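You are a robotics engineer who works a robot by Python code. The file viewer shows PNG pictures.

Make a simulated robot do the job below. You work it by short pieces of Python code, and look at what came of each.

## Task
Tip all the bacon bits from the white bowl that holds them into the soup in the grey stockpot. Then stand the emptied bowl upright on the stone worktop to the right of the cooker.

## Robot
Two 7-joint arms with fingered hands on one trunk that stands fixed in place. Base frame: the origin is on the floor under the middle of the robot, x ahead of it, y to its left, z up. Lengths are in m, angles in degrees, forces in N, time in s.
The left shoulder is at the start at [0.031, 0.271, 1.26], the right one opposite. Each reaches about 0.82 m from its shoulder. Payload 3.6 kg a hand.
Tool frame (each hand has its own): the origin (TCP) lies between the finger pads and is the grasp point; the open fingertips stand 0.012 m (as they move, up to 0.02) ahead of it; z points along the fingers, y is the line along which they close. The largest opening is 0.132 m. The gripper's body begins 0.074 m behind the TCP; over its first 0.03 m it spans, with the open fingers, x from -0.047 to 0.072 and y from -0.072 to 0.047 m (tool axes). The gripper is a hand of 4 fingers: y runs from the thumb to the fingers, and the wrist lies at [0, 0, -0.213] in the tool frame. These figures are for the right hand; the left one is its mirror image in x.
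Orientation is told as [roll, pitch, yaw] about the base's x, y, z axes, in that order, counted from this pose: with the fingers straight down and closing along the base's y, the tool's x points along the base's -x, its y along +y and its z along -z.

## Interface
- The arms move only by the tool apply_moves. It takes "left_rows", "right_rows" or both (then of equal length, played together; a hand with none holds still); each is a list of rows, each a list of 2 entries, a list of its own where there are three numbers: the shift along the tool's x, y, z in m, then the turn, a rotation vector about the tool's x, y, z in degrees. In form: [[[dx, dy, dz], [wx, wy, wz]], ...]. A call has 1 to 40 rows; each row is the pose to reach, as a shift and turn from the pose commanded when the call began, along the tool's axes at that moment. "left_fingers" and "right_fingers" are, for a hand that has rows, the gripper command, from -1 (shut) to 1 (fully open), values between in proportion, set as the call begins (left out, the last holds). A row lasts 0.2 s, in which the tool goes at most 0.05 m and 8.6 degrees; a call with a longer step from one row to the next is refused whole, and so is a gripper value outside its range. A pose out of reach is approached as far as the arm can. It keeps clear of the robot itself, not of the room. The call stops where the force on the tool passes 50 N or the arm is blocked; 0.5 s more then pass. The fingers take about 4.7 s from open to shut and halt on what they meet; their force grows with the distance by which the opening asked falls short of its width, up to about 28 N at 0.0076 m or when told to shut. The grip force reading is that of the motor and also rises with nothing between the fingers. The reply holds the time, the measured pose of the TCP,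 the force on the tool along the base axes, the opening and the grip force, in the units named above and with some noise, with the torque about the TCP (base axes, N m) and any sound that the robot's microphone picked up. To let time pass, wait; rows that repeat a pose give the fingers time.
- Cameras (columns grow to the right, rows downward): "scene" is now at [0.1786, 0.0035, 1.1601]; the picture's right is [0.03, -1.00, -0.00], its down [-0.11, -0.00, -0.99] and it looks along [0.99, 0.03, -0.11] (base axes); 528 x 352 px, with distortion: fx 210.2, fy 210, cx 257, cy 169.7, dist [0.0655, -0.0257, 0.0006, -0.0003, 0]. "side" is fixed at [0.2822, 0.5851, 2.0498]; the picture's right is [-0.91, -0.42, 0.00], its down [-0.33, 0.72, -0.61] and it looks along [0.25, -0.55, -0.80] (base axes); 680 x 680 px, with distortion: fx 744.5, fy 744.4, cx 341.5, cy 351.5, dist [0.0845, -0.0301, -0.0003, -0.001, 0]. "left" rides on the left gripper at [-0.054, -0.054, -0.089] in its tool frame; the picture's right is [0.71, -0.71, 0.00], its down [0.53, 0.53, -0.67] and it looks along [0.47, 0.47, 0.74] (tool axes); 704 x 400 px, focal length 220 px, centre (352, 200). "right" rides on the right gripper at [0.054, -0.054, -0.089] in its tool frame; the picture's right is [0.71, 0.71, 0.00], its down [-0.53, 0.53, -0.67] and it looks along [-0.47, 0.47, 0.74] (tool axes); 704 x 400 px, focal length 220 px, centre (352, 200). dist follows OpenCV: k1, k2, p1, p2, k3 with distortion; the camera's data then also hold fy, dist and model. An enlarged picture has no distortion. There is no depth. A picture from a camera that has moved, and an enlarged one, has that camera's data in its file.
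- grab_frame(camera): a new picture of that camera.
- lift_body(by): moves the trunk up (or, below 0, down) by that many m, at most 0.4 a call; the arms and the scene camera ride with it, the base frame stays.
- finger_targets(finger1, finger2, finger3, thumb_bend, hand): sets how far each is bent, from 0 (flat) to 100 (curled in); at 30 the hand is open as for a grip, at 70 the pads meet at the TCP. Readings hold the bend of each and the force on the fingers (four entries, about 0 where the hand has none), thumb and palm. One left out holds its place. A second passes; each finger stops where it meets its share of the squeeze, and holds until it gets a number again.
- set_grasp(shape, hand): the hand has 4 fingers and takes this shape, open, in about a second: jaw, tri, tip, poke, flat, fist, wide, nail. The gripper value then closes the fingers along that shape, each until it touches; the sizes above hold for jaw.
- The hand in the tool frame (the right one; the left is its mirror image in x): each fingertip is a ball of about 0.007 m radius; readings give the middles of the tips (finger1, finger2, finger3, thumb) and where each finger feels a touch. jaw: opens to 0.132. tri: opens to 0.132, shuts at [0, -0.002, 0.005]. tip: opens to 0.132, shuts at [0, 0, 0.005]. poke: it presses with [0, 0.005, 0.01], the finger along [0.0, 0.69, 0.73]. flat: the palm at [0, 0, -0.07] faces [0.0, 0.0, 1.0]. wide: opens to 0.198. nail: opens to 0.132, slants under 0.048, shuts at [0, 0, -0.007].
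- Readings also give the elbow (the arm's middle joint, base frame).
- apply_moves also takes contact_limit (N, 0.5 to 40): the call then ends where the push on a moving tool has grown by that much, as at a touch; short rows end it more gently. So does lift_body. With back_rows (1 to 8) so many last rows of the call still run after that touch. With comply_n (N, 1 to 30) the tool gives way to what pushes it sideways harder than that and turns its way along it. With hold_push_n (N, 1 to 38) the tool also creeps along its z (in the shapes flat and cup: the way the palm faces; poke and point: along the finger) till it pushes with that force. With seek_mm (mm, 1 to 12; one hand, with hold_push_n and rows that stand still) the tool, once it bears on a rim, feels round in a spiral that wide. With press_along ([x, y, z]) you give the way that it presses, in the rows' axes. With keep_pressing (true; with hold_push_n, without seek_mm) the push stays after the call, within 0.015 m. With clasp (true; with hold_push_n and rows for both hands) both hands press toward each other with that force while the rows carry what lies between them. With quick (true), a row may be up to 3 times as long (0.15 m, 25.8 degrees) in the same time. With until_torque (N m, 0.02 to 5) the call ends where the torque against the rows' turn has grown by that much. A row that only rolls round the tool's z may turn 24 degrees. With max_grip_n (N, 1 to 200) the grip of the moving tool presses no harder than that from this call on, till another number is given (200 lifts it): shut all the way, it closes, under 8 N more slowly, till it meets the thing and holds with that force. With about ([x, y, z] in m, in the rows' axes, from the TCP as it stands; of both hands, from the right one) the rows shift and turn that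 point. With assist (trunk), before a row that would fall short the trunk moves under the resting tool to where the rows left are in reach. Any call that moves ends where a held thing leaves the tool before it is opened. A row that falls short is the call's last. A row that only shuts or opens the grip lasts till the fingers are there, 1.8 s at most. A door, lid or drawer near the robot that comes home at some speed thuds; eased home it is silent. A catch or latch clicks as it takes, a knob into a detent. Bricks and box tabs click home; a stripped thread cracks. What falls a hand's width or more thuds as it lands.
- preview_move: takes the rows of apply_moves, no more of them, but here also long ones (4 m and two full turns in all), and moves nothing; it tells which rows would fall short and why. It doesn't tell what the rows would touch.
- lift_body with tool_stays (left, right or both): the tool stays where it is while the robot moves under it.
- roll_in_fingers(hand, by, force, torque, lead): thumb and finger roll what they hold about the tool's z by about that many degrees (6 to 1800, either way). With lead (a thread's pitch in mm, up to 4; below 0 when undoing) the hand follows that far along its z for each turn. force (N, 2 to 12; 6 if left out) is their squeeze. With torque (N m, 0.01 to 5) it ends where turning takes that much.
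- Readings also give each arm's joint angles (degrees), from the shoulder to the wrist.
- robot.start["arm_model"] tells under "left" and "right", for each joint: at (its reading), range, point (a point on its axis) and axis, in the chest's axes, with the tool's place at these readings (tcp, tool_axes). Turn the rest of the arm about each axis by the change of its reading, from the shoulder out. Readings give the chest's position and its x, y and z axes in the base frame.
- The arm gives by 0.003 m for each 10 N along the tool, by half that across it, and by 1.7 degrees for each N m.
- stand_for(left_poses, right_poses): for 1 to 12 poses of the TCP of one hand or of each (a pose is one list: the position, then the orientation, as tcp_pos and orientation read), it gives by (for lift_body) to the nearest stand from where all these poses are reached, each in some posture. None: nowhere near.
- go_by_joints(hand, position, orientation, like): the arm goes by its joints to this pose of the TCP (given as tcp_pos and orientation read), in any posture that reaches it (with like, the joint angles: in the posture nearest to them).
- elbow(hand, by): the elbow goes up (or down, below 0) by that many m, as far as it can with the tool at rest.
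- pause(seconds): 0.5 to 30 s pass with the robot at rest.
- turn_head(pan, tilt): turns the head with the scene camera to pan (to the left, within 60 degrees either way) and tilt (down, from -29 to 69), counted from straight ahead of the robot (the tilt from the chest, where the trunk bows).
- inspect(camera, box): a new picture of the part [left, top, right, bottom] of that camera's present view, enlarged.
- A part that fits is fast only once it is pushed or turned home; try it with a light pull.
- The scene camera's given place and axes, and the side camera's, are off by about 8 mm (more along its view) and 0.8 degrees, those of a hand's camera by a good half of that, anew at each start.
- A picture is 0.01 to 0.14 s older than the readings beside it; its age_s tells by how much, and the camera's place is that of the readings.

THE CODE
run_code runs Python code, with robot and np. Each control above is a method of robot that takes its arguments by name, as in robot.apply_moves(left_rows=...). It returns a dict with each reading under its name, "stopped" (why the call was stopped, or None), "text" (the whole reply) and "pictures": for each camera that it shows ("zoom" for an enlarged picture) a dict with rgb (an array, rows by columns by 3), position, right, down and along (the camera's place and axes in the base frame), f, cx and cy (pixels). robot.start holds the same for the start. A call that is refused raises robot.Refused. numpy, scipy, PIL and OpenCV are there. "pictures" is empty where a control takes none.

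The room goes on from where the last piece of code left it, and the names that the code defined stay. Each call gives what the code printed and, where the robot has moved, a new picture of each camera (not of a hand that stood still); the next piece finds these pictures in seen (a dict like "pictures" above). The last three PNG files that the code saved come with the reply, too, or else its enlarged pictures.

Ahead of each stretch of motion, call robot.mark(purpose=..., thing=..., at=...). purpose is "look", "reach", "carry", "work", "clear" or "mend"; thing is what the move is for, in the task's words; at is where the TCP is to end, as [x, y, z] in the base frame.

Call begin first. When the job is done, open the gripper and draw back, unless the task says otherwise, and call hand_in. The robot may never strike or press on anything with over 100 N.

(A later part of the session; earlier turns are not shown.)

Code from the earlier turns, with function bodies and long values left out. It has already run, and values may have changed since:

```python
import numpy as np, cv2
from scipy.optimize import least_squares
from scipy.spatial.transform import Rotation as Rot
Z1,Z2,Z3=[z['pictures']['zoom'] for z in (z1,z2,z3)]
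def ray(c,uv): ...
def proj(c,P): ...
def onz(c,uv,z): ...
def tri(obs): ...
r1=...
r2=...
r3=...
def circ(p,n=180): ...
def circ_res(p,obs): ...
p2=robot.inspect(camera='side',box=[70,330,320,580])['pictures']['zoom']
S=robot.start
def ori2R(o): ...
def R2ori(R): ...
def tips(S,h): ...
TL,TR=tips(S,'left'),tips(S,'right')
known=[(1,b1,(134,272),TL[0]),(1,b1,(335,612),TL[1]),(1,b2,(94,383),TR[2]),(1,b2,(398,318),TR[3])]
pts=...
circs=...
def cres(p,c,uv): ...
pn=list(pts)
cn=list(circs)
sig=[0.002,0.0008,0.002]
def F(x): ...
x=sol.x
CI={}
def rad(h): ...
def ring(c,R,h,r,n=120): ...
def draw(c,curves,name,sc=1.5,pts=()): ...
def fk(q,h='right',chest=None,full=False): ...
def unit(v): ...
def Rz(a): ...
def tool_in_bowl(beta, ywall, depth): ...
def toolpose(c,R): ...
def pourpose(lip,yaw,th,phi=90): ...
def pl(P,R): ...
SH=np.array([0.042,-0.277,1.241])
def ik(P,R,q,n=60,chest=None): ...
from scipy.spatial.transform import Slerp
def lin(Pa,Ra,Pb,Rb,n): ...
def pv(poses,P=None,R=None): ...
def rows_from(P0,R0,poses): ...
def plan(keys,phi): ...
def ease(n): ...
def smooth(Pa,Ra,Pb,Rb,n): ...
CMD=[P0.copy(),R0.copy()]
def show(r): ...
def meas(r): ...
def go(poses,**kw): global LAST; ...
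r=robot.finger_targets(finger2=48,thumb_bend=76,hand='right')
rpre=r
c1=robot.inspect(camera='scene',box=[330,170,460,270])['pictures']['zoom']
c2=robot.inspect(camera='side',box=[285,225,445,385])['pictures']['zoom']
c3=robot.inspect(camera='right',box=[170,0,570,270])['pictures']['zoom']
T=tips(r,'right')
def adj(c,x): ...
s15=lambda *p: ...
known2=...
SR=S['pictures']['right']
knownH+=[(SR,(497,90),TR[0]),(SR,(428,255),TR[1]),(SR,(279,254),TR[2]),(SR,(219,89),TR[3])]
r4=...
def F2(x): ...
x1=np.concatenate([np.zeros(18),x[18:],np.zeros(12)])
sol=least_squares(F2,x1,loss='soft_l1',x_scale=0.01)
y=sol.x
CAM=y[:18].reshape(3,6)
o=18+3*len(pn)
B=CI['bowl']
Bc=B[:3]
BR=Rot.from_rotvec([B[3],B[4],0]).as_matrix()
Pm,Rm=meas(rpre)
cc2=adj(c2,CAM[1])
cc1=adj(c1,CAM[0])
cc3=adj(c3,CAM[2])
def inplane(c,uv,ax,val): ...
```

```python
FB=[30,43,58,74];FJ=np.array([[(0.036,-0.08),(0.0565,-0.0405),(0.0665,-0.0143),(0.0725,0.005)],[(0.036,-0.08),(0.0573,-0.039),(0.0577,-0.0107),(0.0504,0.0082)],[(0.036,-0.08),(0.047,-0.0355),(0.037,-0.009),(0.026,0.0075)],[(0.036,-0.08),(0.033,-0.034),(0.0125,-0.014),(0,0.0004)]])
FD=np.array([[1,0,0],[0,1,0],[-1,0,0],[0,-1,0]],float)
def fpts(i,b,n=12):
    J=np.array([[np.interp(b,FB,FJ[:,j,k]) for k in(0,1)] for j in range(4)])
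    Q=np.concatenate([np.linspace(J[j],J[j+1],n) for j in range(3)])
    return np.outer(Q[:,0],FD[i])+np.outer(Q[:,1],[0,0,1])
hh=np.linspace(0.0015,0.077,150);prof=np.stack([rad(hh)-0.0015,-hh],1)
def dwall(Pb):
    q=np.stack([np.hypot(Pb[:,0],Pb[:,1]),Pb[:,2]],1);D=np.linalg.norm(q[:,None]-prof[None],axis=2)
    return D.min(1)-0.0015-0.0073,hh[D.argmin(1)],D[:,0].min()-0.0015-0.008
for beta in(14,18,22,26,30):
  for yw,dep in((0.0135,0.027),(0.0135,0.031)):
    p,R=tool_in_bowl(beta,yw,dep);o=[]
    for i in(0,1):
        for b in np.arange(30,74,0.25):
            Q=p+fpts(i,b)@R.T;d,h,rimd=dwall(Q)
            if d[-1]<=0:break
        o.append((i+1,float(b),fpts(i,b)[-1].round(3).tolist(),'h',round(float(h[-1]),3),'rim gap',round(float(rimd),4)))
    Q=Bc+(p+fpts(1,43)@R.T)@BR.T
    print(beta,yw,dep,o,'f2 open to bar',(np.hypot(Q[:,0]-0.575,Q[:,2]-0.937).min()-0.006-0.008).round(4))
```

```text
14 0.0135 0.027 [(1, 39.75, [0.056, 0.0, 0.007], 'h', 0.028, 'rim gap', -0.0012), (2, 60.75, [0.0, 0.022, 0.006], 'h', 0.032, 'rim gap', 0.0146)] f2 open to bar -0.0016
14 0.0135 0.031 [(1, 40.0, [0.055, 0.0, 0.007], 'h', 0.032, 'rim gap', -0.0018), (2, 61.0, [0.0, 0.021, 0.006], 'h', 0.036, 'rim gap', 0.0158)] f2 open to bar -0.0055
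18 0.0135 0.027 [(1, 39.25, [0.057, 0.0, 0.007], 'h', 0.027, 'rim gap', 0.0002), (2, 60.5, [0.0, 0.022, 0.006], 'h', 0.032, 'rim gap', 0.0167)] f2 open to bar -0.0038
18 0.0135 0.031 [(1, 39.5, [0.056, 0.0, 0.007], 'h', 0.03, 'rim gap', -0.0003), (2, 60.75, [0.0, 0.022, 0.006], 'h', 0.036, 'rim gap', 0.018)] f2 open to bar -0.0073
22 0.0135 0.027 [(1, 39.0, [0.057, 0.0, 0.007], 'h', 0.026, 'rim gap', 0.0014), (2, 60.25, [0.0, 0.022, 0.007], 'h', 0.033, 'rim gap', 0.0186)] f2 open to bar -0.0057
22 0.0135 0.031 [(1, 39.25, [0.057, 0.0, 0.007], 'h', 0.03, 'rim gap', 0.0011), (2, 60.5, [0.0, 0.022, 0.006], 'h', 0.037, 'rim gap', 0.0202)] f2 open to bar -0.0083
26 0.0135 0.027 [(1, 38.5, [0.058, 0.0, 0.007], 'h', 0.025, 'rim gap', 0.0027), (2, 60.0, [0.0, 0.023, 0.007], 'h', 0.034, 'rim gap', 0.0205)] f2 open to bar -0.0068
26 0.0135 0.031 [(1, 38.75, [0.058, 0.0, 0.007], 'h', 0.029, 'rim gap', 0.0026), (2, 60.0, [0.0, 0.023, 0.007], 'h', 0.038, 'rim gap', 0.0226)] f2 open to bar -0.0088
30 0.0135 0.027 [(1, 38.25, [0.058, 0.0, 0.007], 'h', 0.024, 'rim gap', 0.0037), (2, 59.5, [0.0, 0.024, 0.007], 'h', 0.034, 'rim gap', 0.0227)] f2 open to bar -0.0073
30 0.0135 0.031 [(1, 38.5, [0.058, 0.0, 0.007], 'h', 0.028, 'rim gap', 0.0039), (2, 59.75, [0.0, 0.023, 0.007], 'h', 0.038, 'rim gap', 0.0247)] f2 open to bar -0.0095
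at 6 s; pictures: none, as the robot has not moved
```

```python
gp,gR=tool_in_bowl(22,0.0145,0.028)
Pg,Rg=toolpose(Bc,BR)
robot.mark(purpose='reach',thing='white bowl with the bacon bits',at=[float(v) for v in Pg])
r=robot.finger_targets(finger2=59,hand='right');print(r['right_bend'],r['right_fingertips'],r['right_tcp_pos'])
CMD[0]=np.array(r['right_tcp_pos'])
appr=BR@np.array([np.sin(np.radians(13)),0,-np.cos(np.radians(13))])
s=Slerp([0,1],Rot.from_matrix([CMD[1],Rg]));M=Pg-0.055*appr
path=[((1-t)**2*CMD[0]+2*t*(1-t)*M+t*t*Pg,s(t).as_matrix()) for t in ease(8)]
bends=r['right_bend'];worst=[]
for P,R in path:
    cl=[float(dwall((P+fpts(i,bends[i])@R.T-Bc)@BR)[0].min()) for i in range(4)]
    Q=P+fpts(1,bends[1])@R.T;cl.append(float(np.hypot(Q[:,0]-0.575,Q[:,2]-0.937).min()-0.0135))
    worst.append(cl)
print(np.round(worst,4))
if np.min(worst)>0.002:
    r=go(path,contact_limit=5)
    c1=robot.inspect(camera='scene',box=[330,170,460,270])['pictures']['zoom']
    c2=robot.inspect(camera='side',box=[285,225,445,385])['pictures']['zoom']
```

```text
[30.0, 59.0, 30.0, 75.0] [[0.0718, 0.0001, 0.006], [-0.0001, 0.0251, 0.0053], [-0.0723, -0.0004, 0.0049], [0.0002, 0.0017, -0.0013]] [0.5712, -0.2486, 1.0488]
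[[ 0.0451  0.0333  0.0474  0.0431  0.078 ]
 [ 0.0396  0.0272  0.0415  0.0375  0.0726]
 [ 0.0307  0.0176  0.0321  0.0284  0.0637]
 [ 0.0194  0.0055  0.0203  0.0169  0.0521]
 [ 0.0094 -0.0007  0.0099  0.0072  0.0392]
 [ 0.0066 -0.0008  0.0067  0.0066  0.0281]
 [ 0.0051  0.0002  0.0051  0.0061  0.0201]
 [ 0.0044  0.0009  0.0044  0.0057  0.0169]]
at 7 s; pictures: scene, side
```

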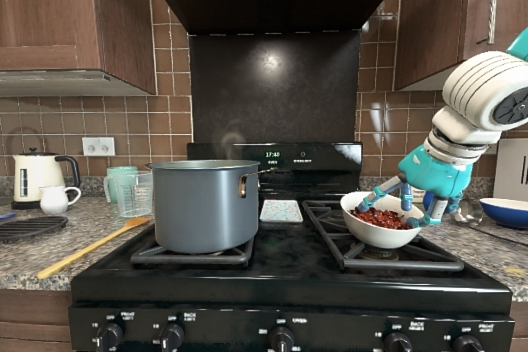

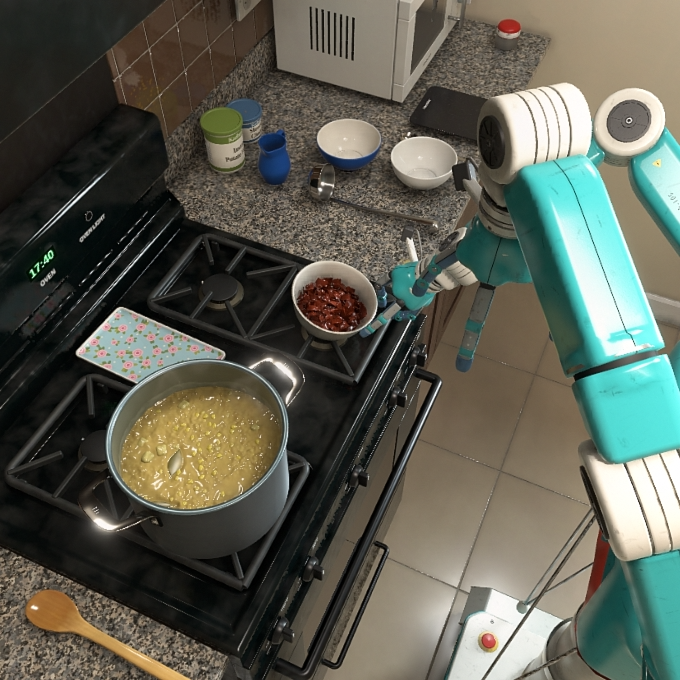

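```python
ft=np.array(r['right_fingertips']);mid=(ft[1]+ft[3])/2
def along_wall(h):
    rr=(rad(h) if h>=0 else 0.081-0.2*h)-0.0016
    return Bc+BR@np.array([-rr,0,-h])-Rg@mid
Pe=along_wall(-0.006);M=along_wall(-0.028)
path=[((1-t)**2*CMD[0]+2*t*(1-t)*M+t*t*Pe,s(t).as_matrix()) for t in ease(5)]
r=go(path)
c2=robot.inspect(camera='side',box=[325,255,435,365])['pictures']['zoom']
c3=robot.inspect(camera='right',box=[280,140,480,260])['pictures']['zoom']
c1=robot.inspect(camera='scene',box=[330,170,460,270])['pictures']['zoom']
T=tips(r,'right')
for c,xx,nm in((c1,CAM[0],'o1.png'),(c2,CAM[1],'o2.png'),(c3,CAM[2],'o3.png')):
    draw(adj(c,xx),[ring(Bc,BR,0,B[5])],nm,pts=list(T))
```

```text
err [-0.0004 -0.      0.0004] [ 0.17 -0.2   0.16]
stopped None
time_s: 8.3
right_tcp_pos: [0.5929, -0.2519, 1.0139]
right_orientation: [-37.2, -0.5, 90.2]
right_ft_force: [0.7, 0.9, 0.4]
right_ft_torque: [0.02, 0.02, 0.02]
right_grip_width: 0.0577
right_finger_force: 0.0
right_shape: fingers
right_bend: [30.0, 59.0, 30.0, 75.0]
right_finger forces: [0.0, 0.0, 0.0, 0.0, 0.1, 0.0]
right_fingertips: [[0.0718, 0.0001, 0.006], [-0.0001, 0.0251, 0.0053], [-0.0723, -0.0004, 0.0049], [0.0002, 0.0017, -0.0013]]
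right_joint angles: [107.5, 54.3, -123.5, 100.9, -119.4, 37.2, 89.5]
right_elbow: [0.2995, -0.4159, 1.3577]
right joints allow a turn about the tool's z of: [100.0, -280.0]
trunk travel left (down, up): [-0.499, 0.177]
chest position: [0.0049, -0.0002, 1.223]
chest axes: [[0.9999, 0.0, -0.0109], [0.0, 1.0, 0.0001], [0.0109, -0.0001, 0.9999]]
head pan, tilt: [2.0, 6.1]
at 8 s; pictures: scene, right, side, o1.png, o2.png, o3.png
```

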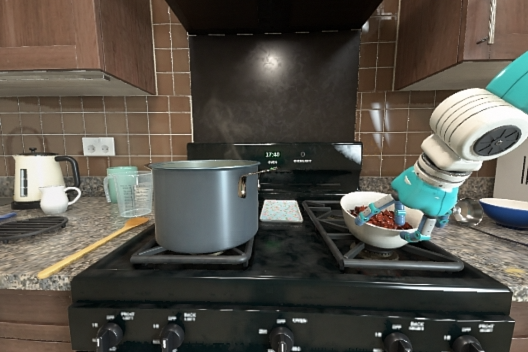

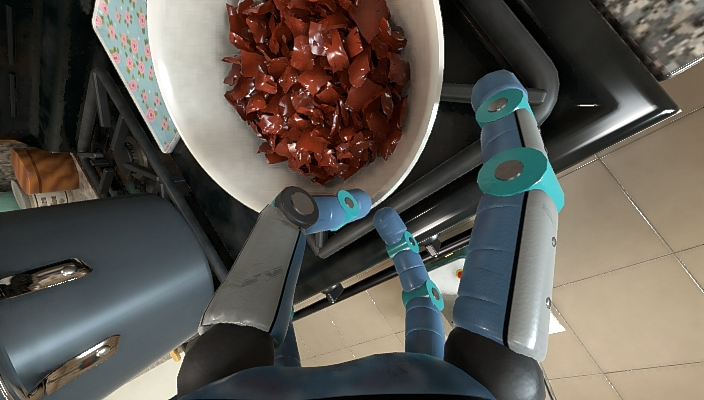

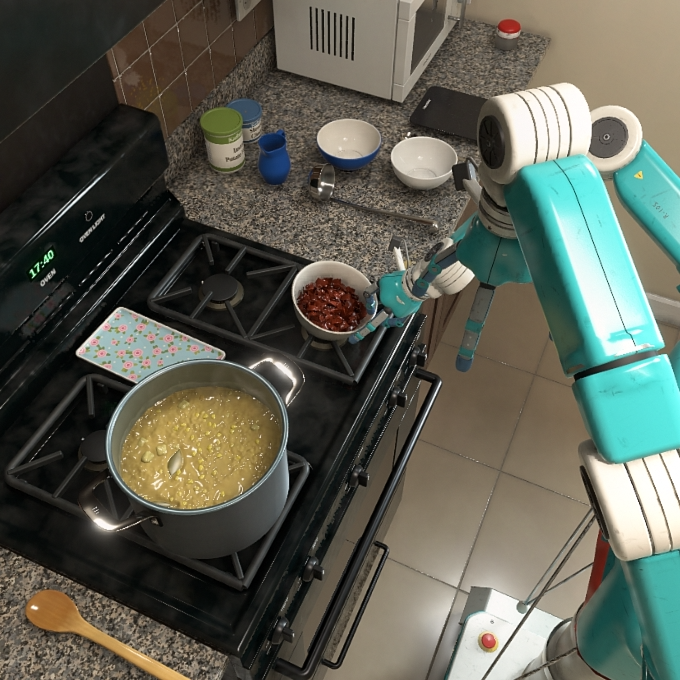

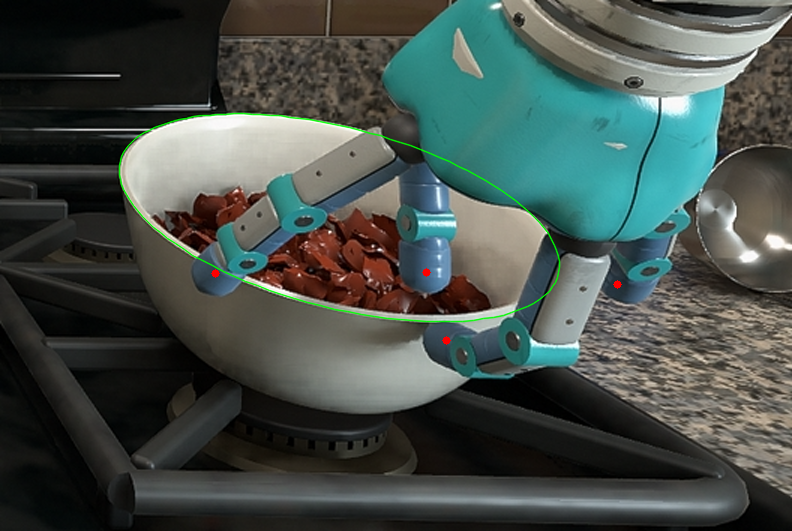

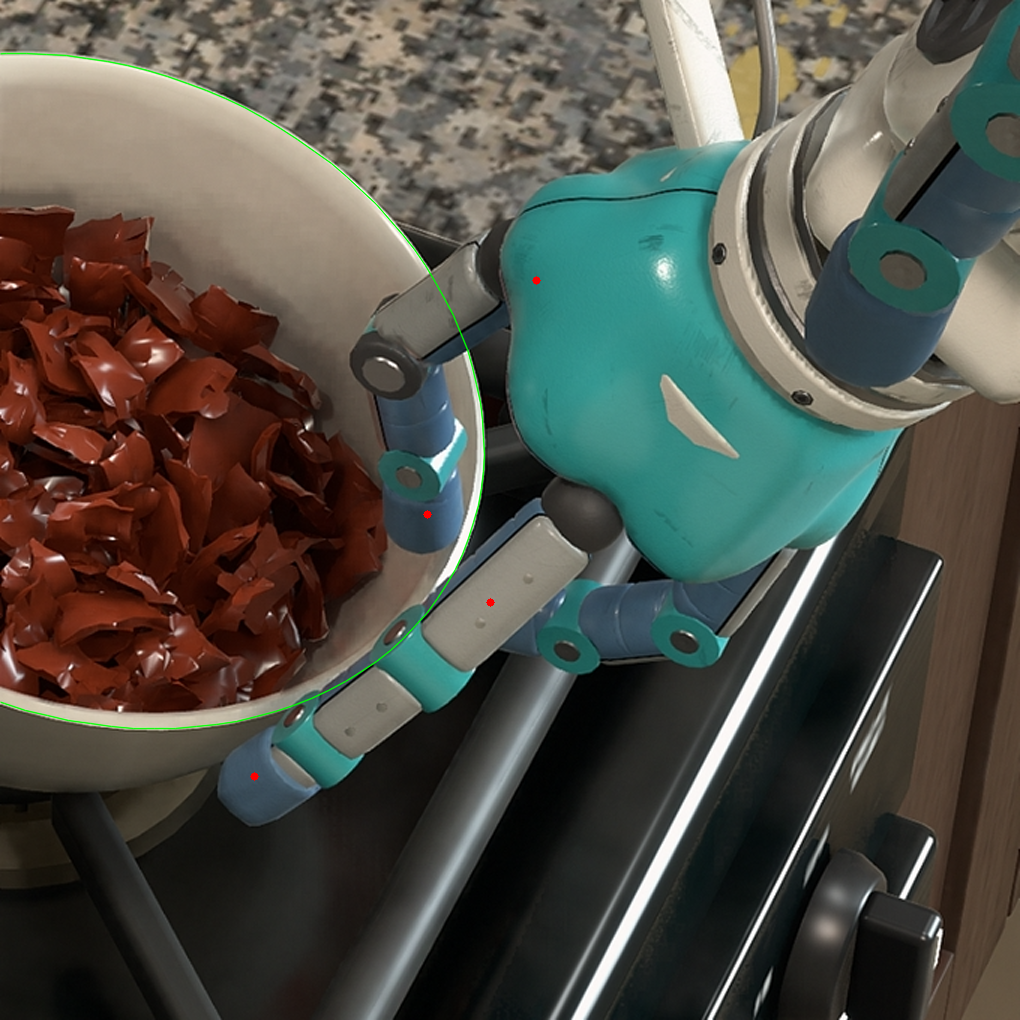

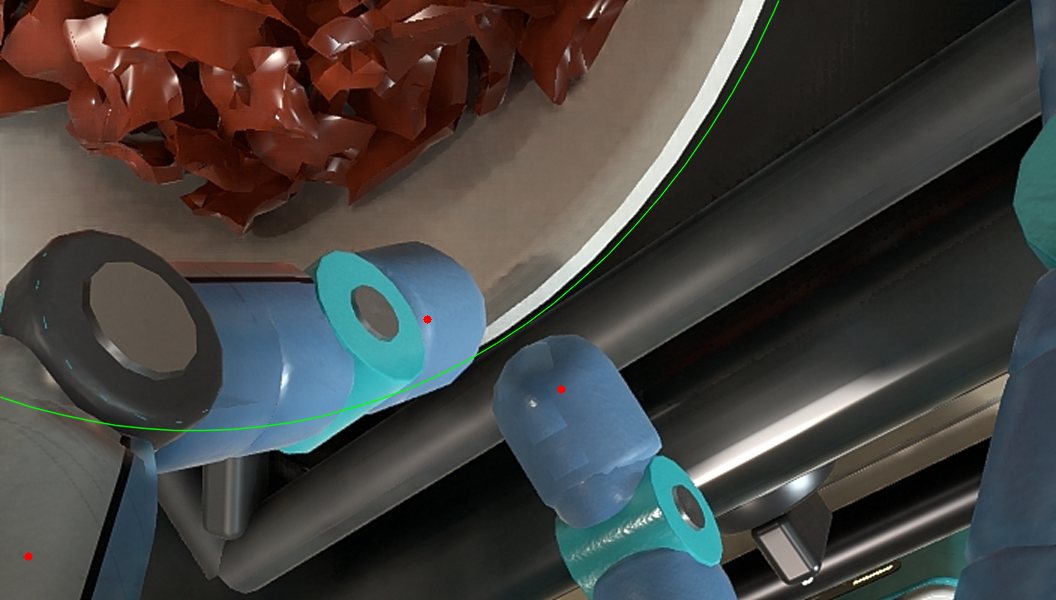

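```python
path=[(along_wall(-0.006+0.035*t),Rg) for t in ease(6)]
robot.mark(purpose='reach',thing='white bowl with the bacon bits',at=[float(v) for v in path[-1][0]])
r=go(path,contact_limit=5)
if not r['stopped'] and max(r['right_finger forces'])<2:
    r=robot.finger_targets(finger1=55,finger2=70,finger3=55,thumb_bend=88,hand='right');show(r)
c2=robot.inspect(camera='side',box=[280,235,430,385])['pictures']['zoom']
c3=robot.grab_frame(camera='right')['pictures']['right']
c1=robot.inspect(camera='scene',box=[330,170,460,270])['pictures']['zoom']
T=tips(r,'right')
for c,xx,nm in((c1,CAM[0],'o1.png'),(c2,CAM[1],'o2.png'),(c3,CAM[2],'o3.png')):
    draw(adj(c,xx),[ring(Bc,BR,0,B[5])],nm,pts=list(T))
```

```text
err [-0.0013  0.0008 -0.0002] [ 0.17 -0.2   0.16]
stopped None
time_s: 10.4
right_tcp_pos: [0.6096, -0.2509, 0.9818]
right_orientation: [-37.2, -0.5, 90.2]
right_ft_force: [0.4, -0.3, 0.5]
right_ft_torque: [0.01, 0.01, -0.01]
right_grip_width: 0.0577
right_finger_force: 0.1
right_shape: fingers
right_bend: [30.0, 59.0, 30.0, 76.0]
right_finger forces: [0.0, 0.0, 0.1, 0.1, 0.6, 0.0]
right_fingertips: [[0.0718, 0.0001, 0.006], [-0.0001, 0.0251, 0.0053], [-0.0723, -0.0004, 0.0049], [0.0001, 0.0008, -0.0002]]
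right_touch: [-, -, -, [0.0003, 0.0075, 0.0005]]
right_joint angles: [103.5, 50.4, -124.1, 94.8, -121.0, 34.2, 90.5]
right_elbow: [0.3103, -0.4079, 1.3352]
right joints allow a turn about the tool's z of: [150.0, -280.0]
trunk travel left (down, up): [-0.499, 0.177]
chest position: [0.003, 0.0001, 1.2218]
chest axes: [[0.9999, 0.0, -0.0112], [0.0, 1.0, 0.0], [0.0112, 0.0, 0.9999]]
head pan, tilt: [2.0, 6.1]
stopped None
time_s: 11.7
right_tcp_pos: [0.6101, -0.2511, 0.9817]
right_orientation: [-37.0, -0.5, 90.2]
right_ft_force: [3.3, 0.1, -0.4]
right_mean force: [1.43, -0.08, 0.14]
right_ft_torque: [0.02, 0.06, -0.02]
right_grip_width: 0.0394
right_finger_force: 24.3
right_shape: fingers
right_bend: [42.0, 60.0, 42.0, 83.0]
right_finger forces: [10.8, 5.7, 10.3, 0.1, 21.2, 0.0]
right_fingertips: [[0.0519, 0.0001, 0.0087], [-0.0003, 0.0192, 0.0107], [-0.0519, -0.0011, 0.0102], [-0.0004, 0.0066, -0.0052]]
right_touch: [[0.0494, -0.0036, 0.0093], [-0.0002, 0.0149, 0.0115], [-0.0493, -0.0023, 0.0091], [-0.0003, 0.0112, -0.005]]
right_joint angles: [103.5, 50.4, -124.1, 94.7, -120.9, 34.2, 90.3]
right_elbow: [0.3103, -0.4079, 1.3352]
trunk travel left (down, up): [-0.499, 0.177]
chest position: [0.0032, 0.0, 1.2218]
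chest axes: [[0.9999, 0.0, -0.0114], [0.0, 1.0, 0.0001], [0.0114, -0.0001, 0.9999]]
head pan, tilt: [2.0, 6.1]
at 13 s; pictures: scene, right, side, o1.png, o2.png, o3.png
```

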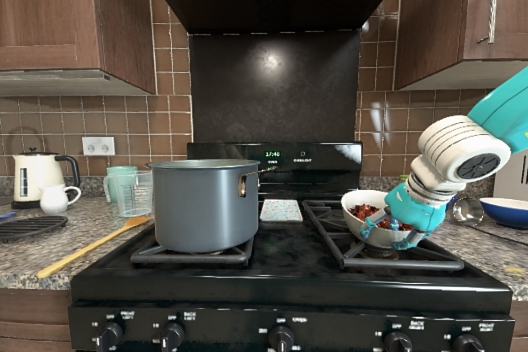

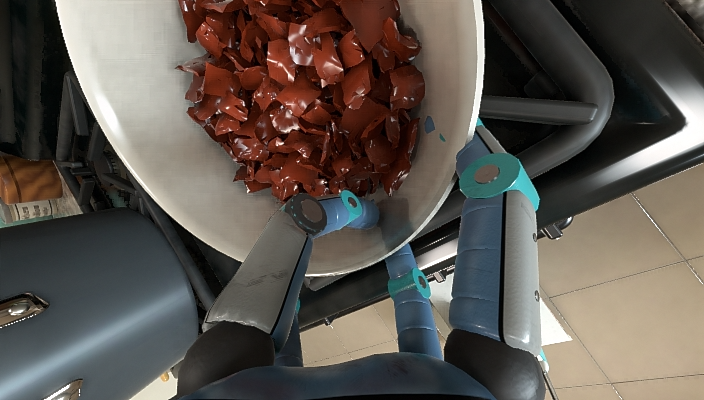

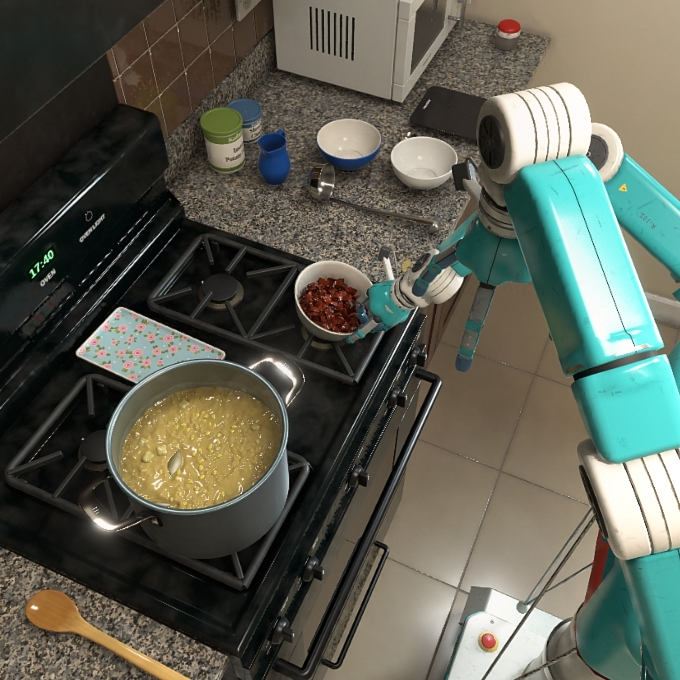

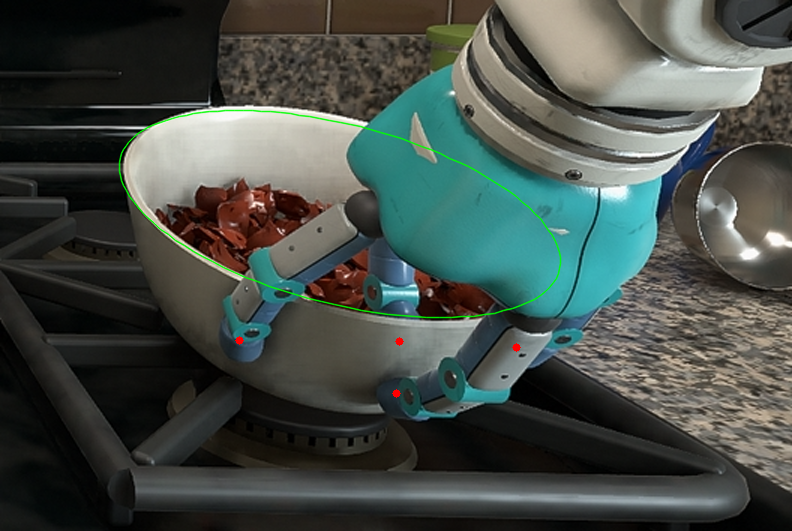

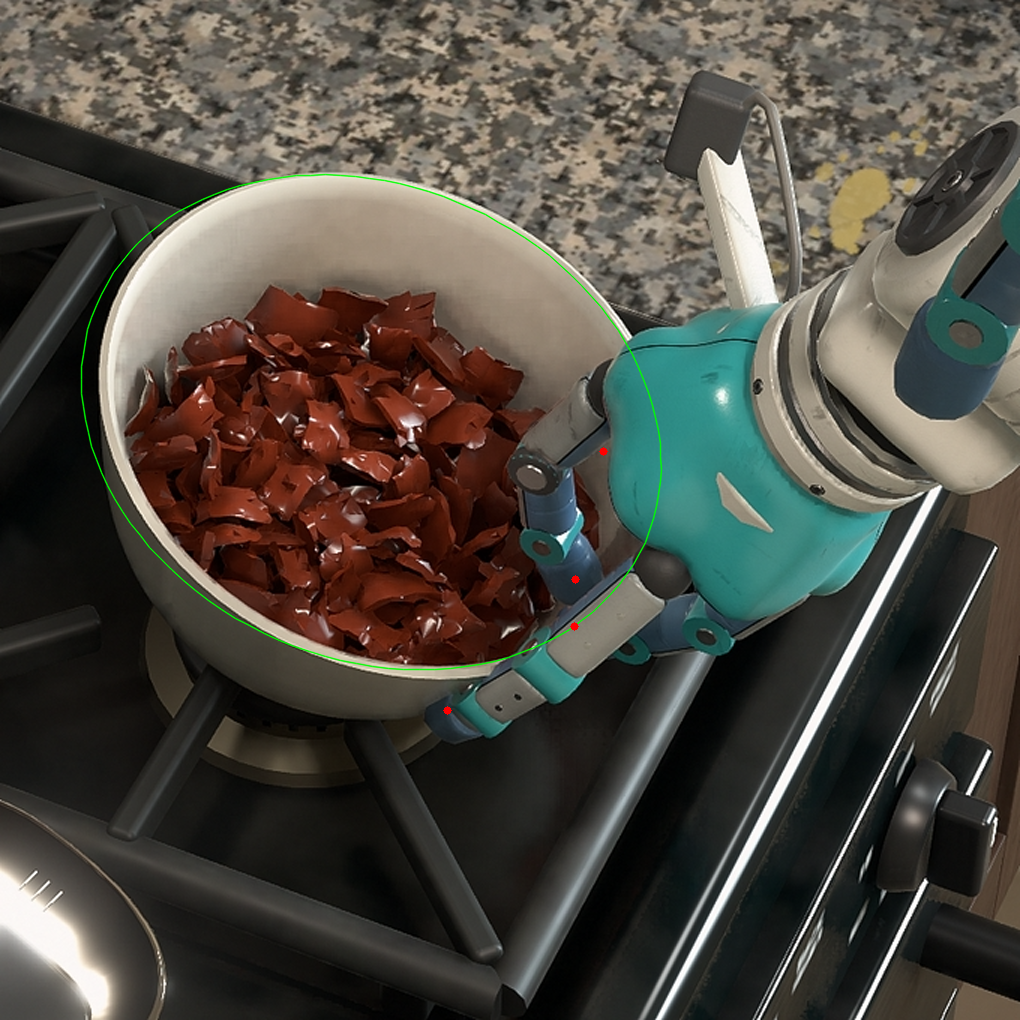

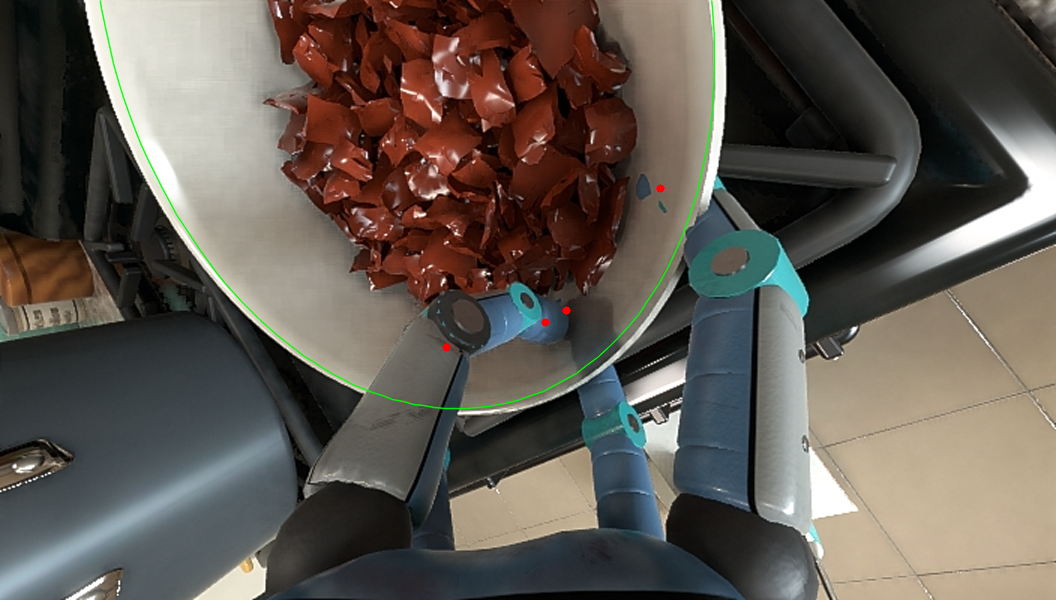

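```python
Pm,Rm=meas(r)
BR2=Rot.from_euler('y',-18,degrees=True).as_matrix();Bc2=Bc+[-0.004,0,0.001]
gp=BR2.T@(CMD[0]-Bc2);gR=BR2.T@CMD[1]
c_end=np.array([0.655,-0.245,1.125])
path=[]
for t in ease(10):
    u=np.clip((t-0.12)/0.88,0,1)
    c=Bc2+(c_end-Bc2)*np.array([u,u*u,t])
    path.append(toolpose(c,Rot.from_euler('y',-18*(1-u),degrees=True).as_matrix()))
robot.mark(purpose='carry',thing='white bowl with the bacon bits',at=[float(v) for v in path[-1][0]])
r=go(path)
c2=robot.inspect(camera='side',box=[260,185,420,345])['pictures']['zoom']
c1=robot.inspect(camera='scene',box=[325,120,455,220])['pictures']['zoom']
c3=robot.grab_frame(camera='right')['pictures']['right']
```

```text
err [0.     0.0007 0.0005] [ 0.08 -0.    0.16]
stopped None
time_s: 15.7
right_tcp_pos: [0.5974, -0.2441, 1.1044]
right_orientation: [-19.0, -0.4, 90.1]
right_ft_force: [-0.1, -0.6, -3.9]
right_ft_torque: [-0.02, 0.2, 0.05]
right_grip_width: 0.0395
right_finger_force: 27.0
right_shape: fingers
right_bend: [42.0, 59.0, 42.0, 85.0]
right_finger forces: [12.1, 6.6, 12.1, 0.0, 22.7, 0.0]
right_fingertips: [[0.0519, 0.0001, 0.0087], [-0.0003, 0.0192, 0.0107], [-0.0519, -0.0011, 0.0102], [-0.0004, 0.0066, -0.0052]]
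right_touch: [[0.0497, -0.0037, 0.009], [0.0, 0.0157, 0.0122], [-0.0485, -0.0034, 0.0096], [-0.0006, 0.0109, -0.005]]
right_joint angles: [112.0, 53.2, -112.4, 82.4, -72.1, 57.8, 45.2]
right_elbow: [0.2956, -0.4029, 1.3836]
right joints allow a turn about the tool's z of: [140.0, -220.0]
trunk travel left (down, up): [-0.499, 0.177]
chest position: [0.0042, 0.0002, 1.2221]
chest axes: [[0.9999, 0.0, -0.0115], [0.0, 1.0, 0.0002], [0.0115, -0.0002, 0.9999]]
head pan, tilt: [2.0, 6.1]
at 16 s; pictures: scene, right, side, 080_zoom.png, 081_zoom.png
```

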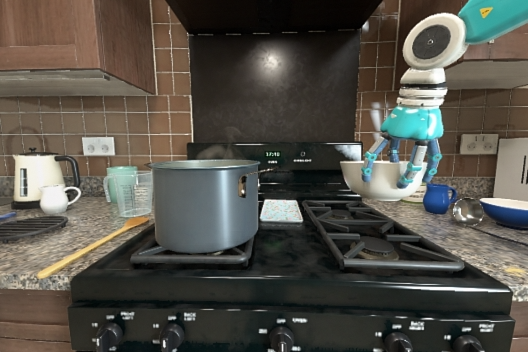

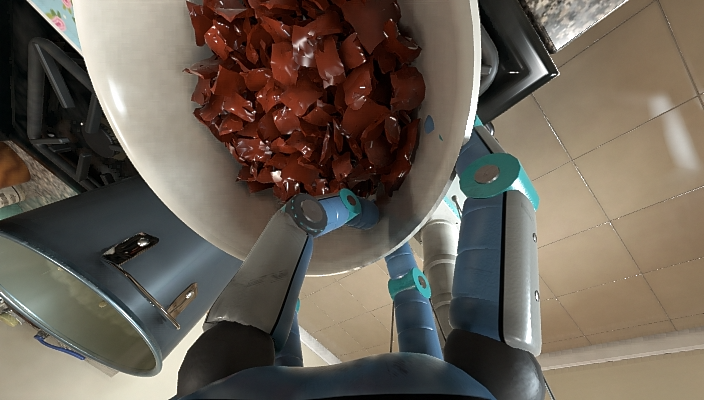

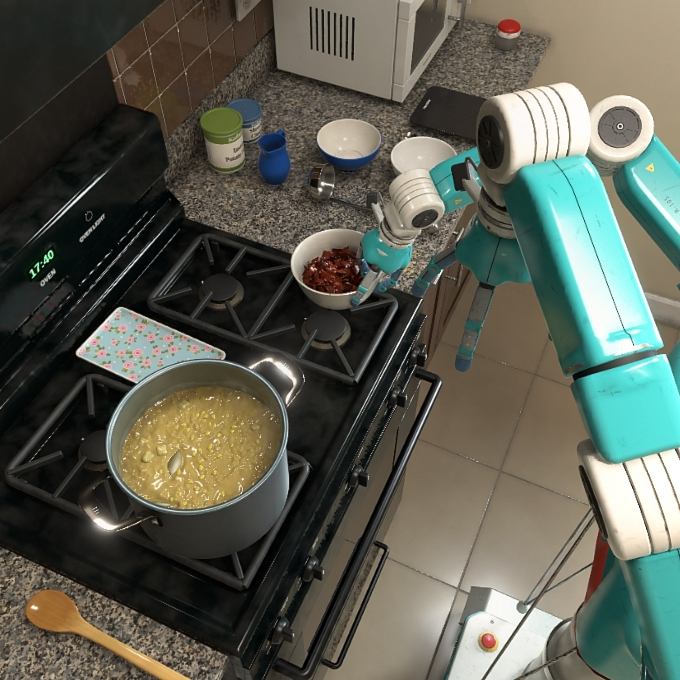

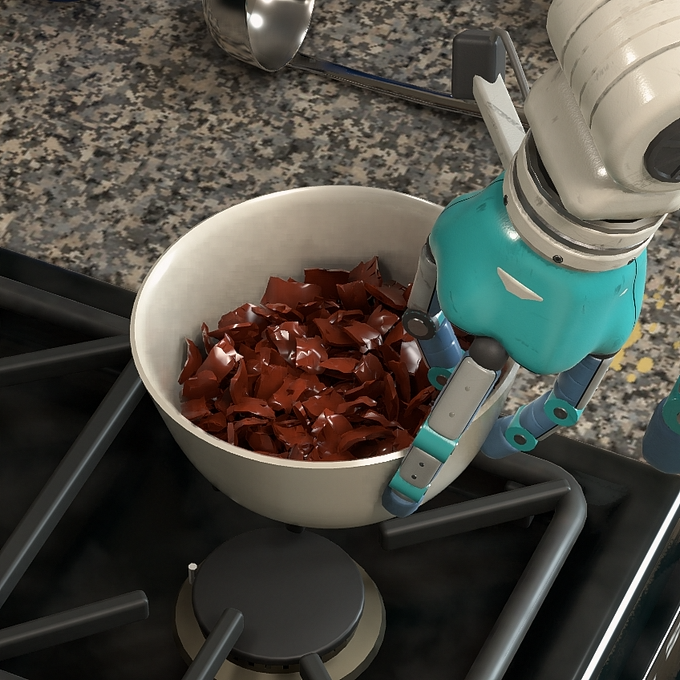

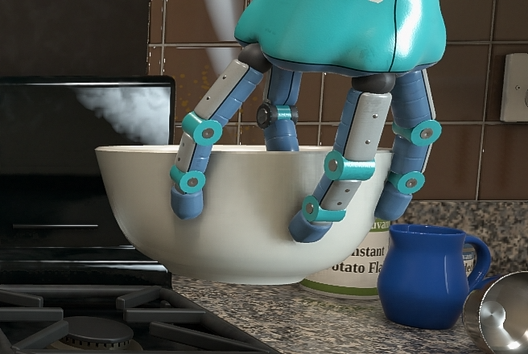

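```python
def fit_rim(obs,c0,R0_,rad0=0.0808):
    def f(v):
        R=R0_@Rot.from_rotvec([v[3],v[4],0]).as_matrix();out=[]
        for c,uv,sg in obs:
            P=proj(c,ring(v[:3],R,0,rad0,361));A=P[:-1];d=P[1:]-A
            for q in np.array(uv,float):
                t=np.clip(((q-A)*d).sum(1)/(d*d).sum(1),0,1);e=q-(A+d*t[:,None]);n=np.linalg.norm(e,axis=1);i=n.argmin()
                out.append(n[i]*np.sign(d[i,0]*e[i,1]-d[i,1]*e[i,0])/c['f']/sg)
        return np.array(out)
    s_=least_squares(f,list(c0)+[0,0],loss='soft_l1',x_scale=0.01);v=s_.x
    print('rms',np.sqrt(np.mean(s_.fun**2)).round(2))
    return v[:3],R0_@Rot.from_rotvec([v[3],v[4],0]).as_matrix()
k1,k2,k3=adj(c1,CAM[0]),adj(c2,CAM[1]),adj(c3,CAM[2])
o2=[(131,330),(143,283),(180,238),(240,202),(320,185),(380,189),(435,204),(400,456),(330,467),(260,460),(200,435),(155,395),(135,358)]
o1=[(94,149),(130,152),(250,153),(300,153)]
o3=[(72,5),(80,55),(100,105),(130,160),(170,215),(215,250),(320,276),(370,265),(410,238),(445,192),(475,110),(481,55),(479,5)]
Hc,HR=fit_rim([(k1,o1,0.002),(k2,o2,0.0007),(k3,o3,0.015)],c_end,Rot.from_euler('y',2,degrees=True).as_matrix())
print(Hc.round(4),HR[:,2].round(3))
gp=HR.T@(np.array(r['right_tcp_pos'])-Hc);gR=HR.T@CMD[1]
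print(gp.round(4),gR.round(3))
for c,nm in((k1,'o1.png'),(k2,'o2.png'),(k3,'o3.png')):
    draw(c,[ring(Hc,HR,0,0.0808)]+[ring(Hc,HR,h,rad(h)) for h in(0.04,0.06,0.068,0.074,0.077)],nm,sc=2 if nm=='o1.png' else 1.3)
H_ref=c3['rgb'].copy()
```

```text
rms 0.76
[ 0.6553 -0.2429  1.1233] [ 0.036 -0.001  0.999]
[-0.0572 -0.0013 -0.0209] [[-0.001 -0.933  0.359]
 [-1.     0.002  0.004]
 [-0.005 -0.359 -0.933]]
at 16 s; pictures: o1.png, o2.png, o3.png
```

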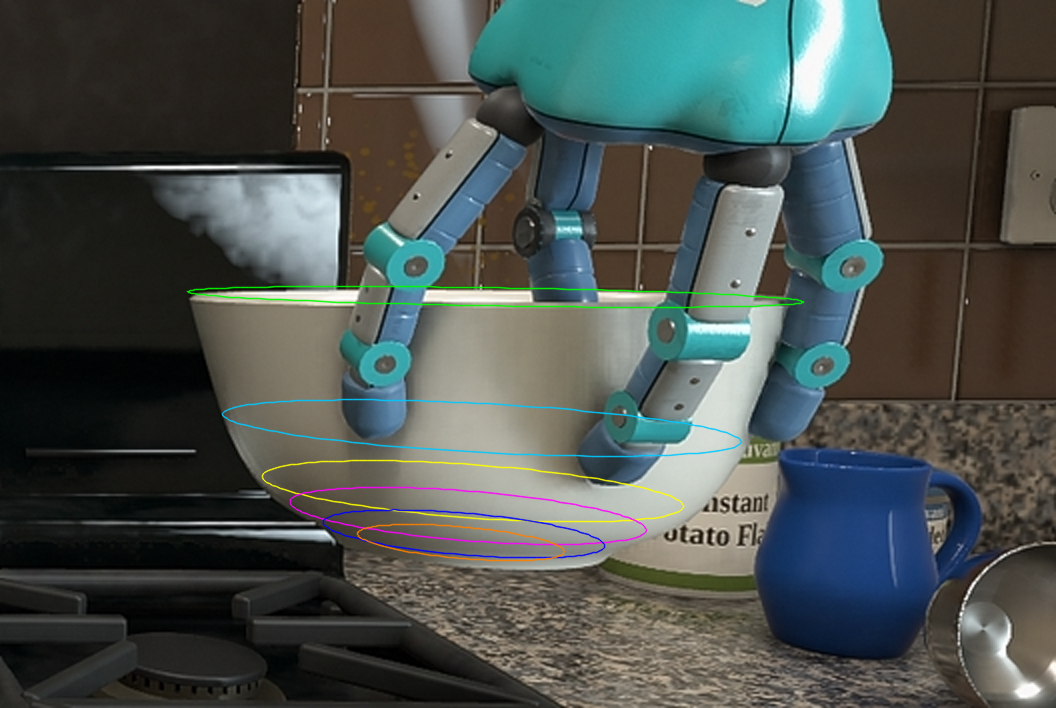

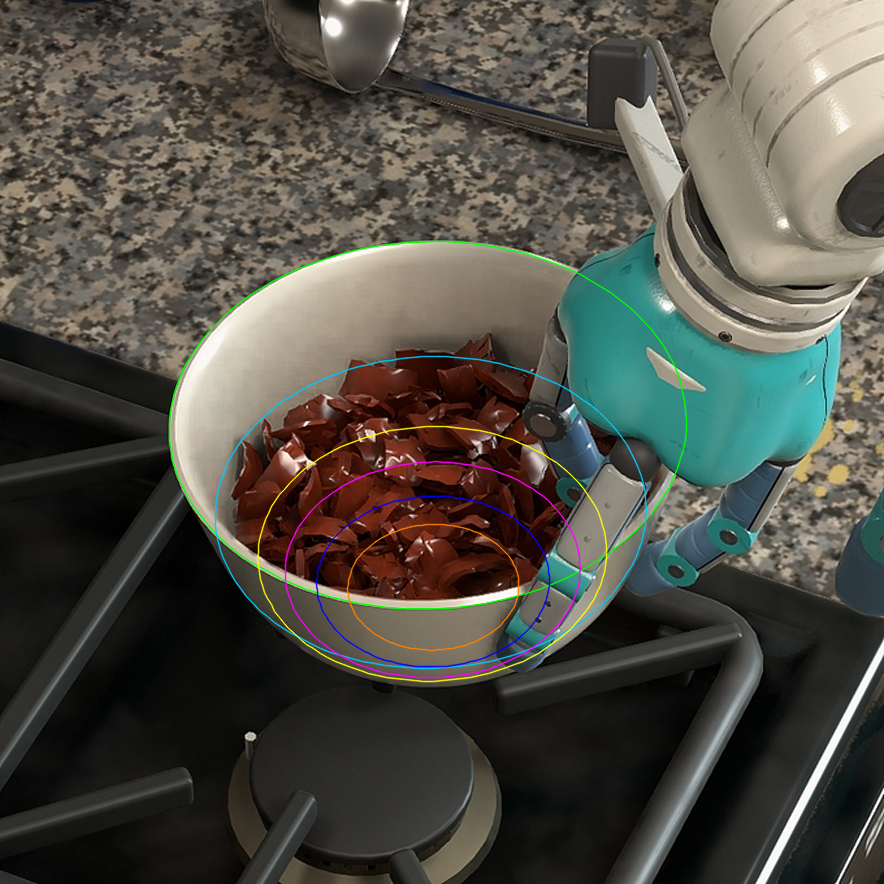

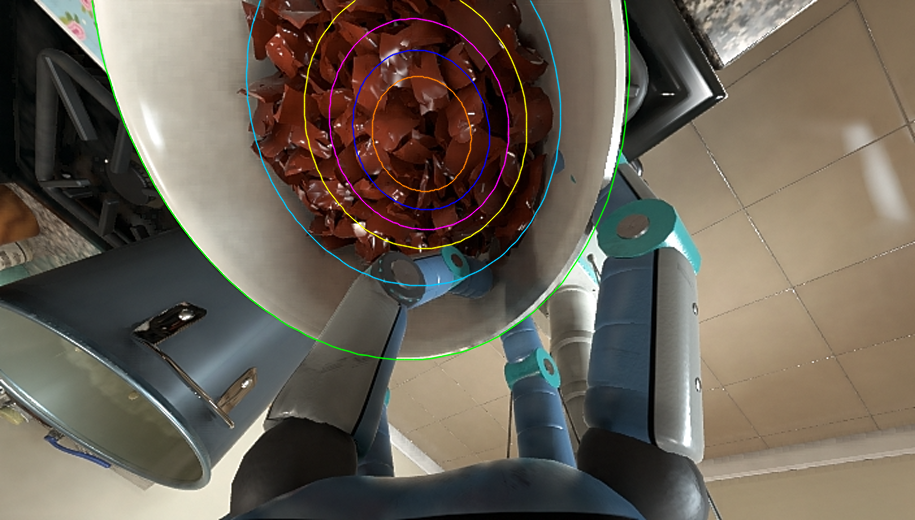

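```python
PH=np.array([0,0.01,0.02,0.03,0.04,0.05,0.06,0.068,0.074,0.079]);PR=np.array([0.081,0.079,0.0763,0.073,0.069,0.064,0.0575,0.049,0.039,0.036])
Pm,Rm=meas(r)
for uv in[(478,65),(455,35),(500,35),(455,98),(495,98),(522,90)]:
    d=ray(k2,uv)[0]@Rm;o=(k2['position']-Pm)@Rm;t=-(o[0]+o[1])/(d[0]+d[1]);print('cam housing',(o+d*t).round(3))
POT=CI['pot'][:3];cp2=adj(p2,CAM[1])
hR=onz(cp2,[(485,100),(520,70),(555,60),(600,85),(630,120),(630,155),(590,210)],1.112);hL=onz(cp2,[(100,385),(40,425),(25,465),(60,520),(105,547),(160,535),(225,505)],1.112)
print(hR.round(3))
dens=lambda Q:np.concatenate([np.linspace(a,b,6) for a,b in zip(Q[:-1],Q[1:])])
OB=np.concatenate([ring(POT,np.eye(3),0,0.1305),ring(POT,np.eye(3),0,0.121),dens(hR),dens(hL)])
from scipy.spatial import cKDTree
KT=cKDTree(OB)
SPH={'cam':([0.072,-0.072,-0.108],0.03),'palm':([0,0,-0.095],0.056),'neck':([0,0,-0.15],0.048),'wrist':([0,0,-0.213],0.07)}
def clear(c,R):
    P,RR=toolpose(c,R);o={}
    o['bowl']=KT.query(np.concatenate([ring(c,R,h,rad(h),40) for h in PH]))[0].min()
    o['fing']=min(KT.query(P+fpts(i,b)@RR.T)[0].min() for i,b in enumerate([42,60,42,74]))-0.011
    for k,(p,rr) in SPH.items():o[k]=KT.query(P+RR@np.array(p))[0]-rr
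    w=P-0.213*RR[:,2];o['reach']=np.linalg.norm(w-SH)
    o['lefthand']=np.min(np.linalg.norm(TL[:,None]-np.linspace(w,SH,30)[None],axis=2))
    return {k:round(float(v),3) for k,v in o.items()}
kR=[(0,20,(0.65,-0.02,1.24)),(25,15,(0.635,0.07,1.2)),(45,10,(0.645,0.11,1.175)),(60,7,(0.663,0.13,1.16)),(70,5,(0.673,0.145,1.155)),(80,4,(0.68,0.155,1.155)),(90,4,(0.685,0.162,1.16)),(100,4,(0.69,0.165,1.17)),(112,4,(0.69,0.165,1.2)),(125,4,(0.69,0.165,1.23)),(140,4,(0.69,0.165,1.26))]
for th,yaw,lip in kR:print(th,pourpose(lip,yaw,th,-90)[0].round(3),clear(*pourpose(lip,yaw,th,-90)))
```

```text
cam housing [ 0.06  -0.06  -0.104]
cam housing [ 0.075 -0.075 -0.098]
cam housing [ 0.058 -0.058 -0.126]
cam housing [ 0.062 -0.062 -0.081]
cam housing [ 0.048 -0.048 -0.107]
cam housing [ 0.04  -0.04  -0.125]
[[ 0.689  0.013  1.112]
 [ 0.681 -0.014  1.112]
 [ 0.666 -0.029  1.112]
 [ 0.634 -0.024  1.112]
 [ 0.608 -0.009  1.112]
 [ 0.597  0.013  1.112]
 [ 0.601  0.055  1.112]]
0 [0.622 0.056 1.24 ] {'bowl': 0.044, 'fing': 0.087, 'cam': 0.203, 'palm': 0.148, 'neck': 0.211, 'wrist': 0.252, 'reach': 0.566, 'lefthand': 0.104}
25 [0.616 0.141 1.234] {'bowl': 0.037, 'fing': 0.058, 'cam': 0.152, 'palm': 0.127, 'neck': 0.185, 'wrist': 0.223, 'reach': 0.579, 'lefthand': 0.112}
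45 [0.635 0.166 1.232] {'bowl': 0.043, 'fing': 0.047, 'cam': 0.107, 'palm': 0.107, 'neck': 0.156, 'wrist': 0.184, 'reach': 0.578, 'lefthand': 0.152}
60 [0.658 0.17  1.23 ] {'bowl': 0.053, 'fing': 0.048, 'cam': 0.072, 'palm': 0.089, 'neck': 0.127, 'wrist': 0.142, 'reach': 0.579, 'lefthand': 0.191}
70 [0.671 0.173 1.231] {'bowl': 0.059, 'fing': 0.053, 'cam': 0.051, 'palm': 0.08, 'neck': 0.108, 'wrist': 0.114, 'reach': 0.579, 'lefthand': 0.211}
80 [0.679 0.169 1.235] {'bowl': 0.068, 'fing': 0.059, 'cam': 0.035, 'palm': 0.072, 'neck': 0.092, 'wrist': 0.089, 'reach': 0.579, 'lefthand': 0.232}
90 [0.685 0.162 1.241] {'bowl': 0.08, 'fing': 0.065, 'cam': 0.024, 'palm': 0.066, 'neck': 0.078, 'wrist': 0.065, 'reach': 0.58, 'lefthand': 0.25}
100 [0.691 0.151 1.25 ] {'bowl': 0.094, 'fing': 0.073, 'cam': 0.019, 'palm': 0.063, 'neck': 0.067, 'wrist': 0.044, 'reach': 0.582, 'lefthand': 0.266}
112 [0.692 0.135 1.275] {'bowl': 0.118, 'fing': 0.093, 'cam': 0.028, 'palm': 0.075, 'neck': 0.069, 'wrist': 0.036, 'reach': 0.581, 'lefthand': 0.274}
125 [0.693 0.119 1.296] {'bowl': 0.142, 'fing': 0.108, 'cam': 0.04, 'palm': 0.083, 'neck': 0.067, 'wrist': 0.023, 'reach': 0.583, 'lefthand': 0.281}
140 [0.694 0.103 1.312] {'bowl': 0.167, 'fing': 0.12, 'cam': 0.056, 'palm': 0.086, 'neck': 0.06, 'wrist': 0.004, 'reach': 0.591, 'lefthand': 0.287}
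at 16 s; pictures: none, as the robot has not moved
```

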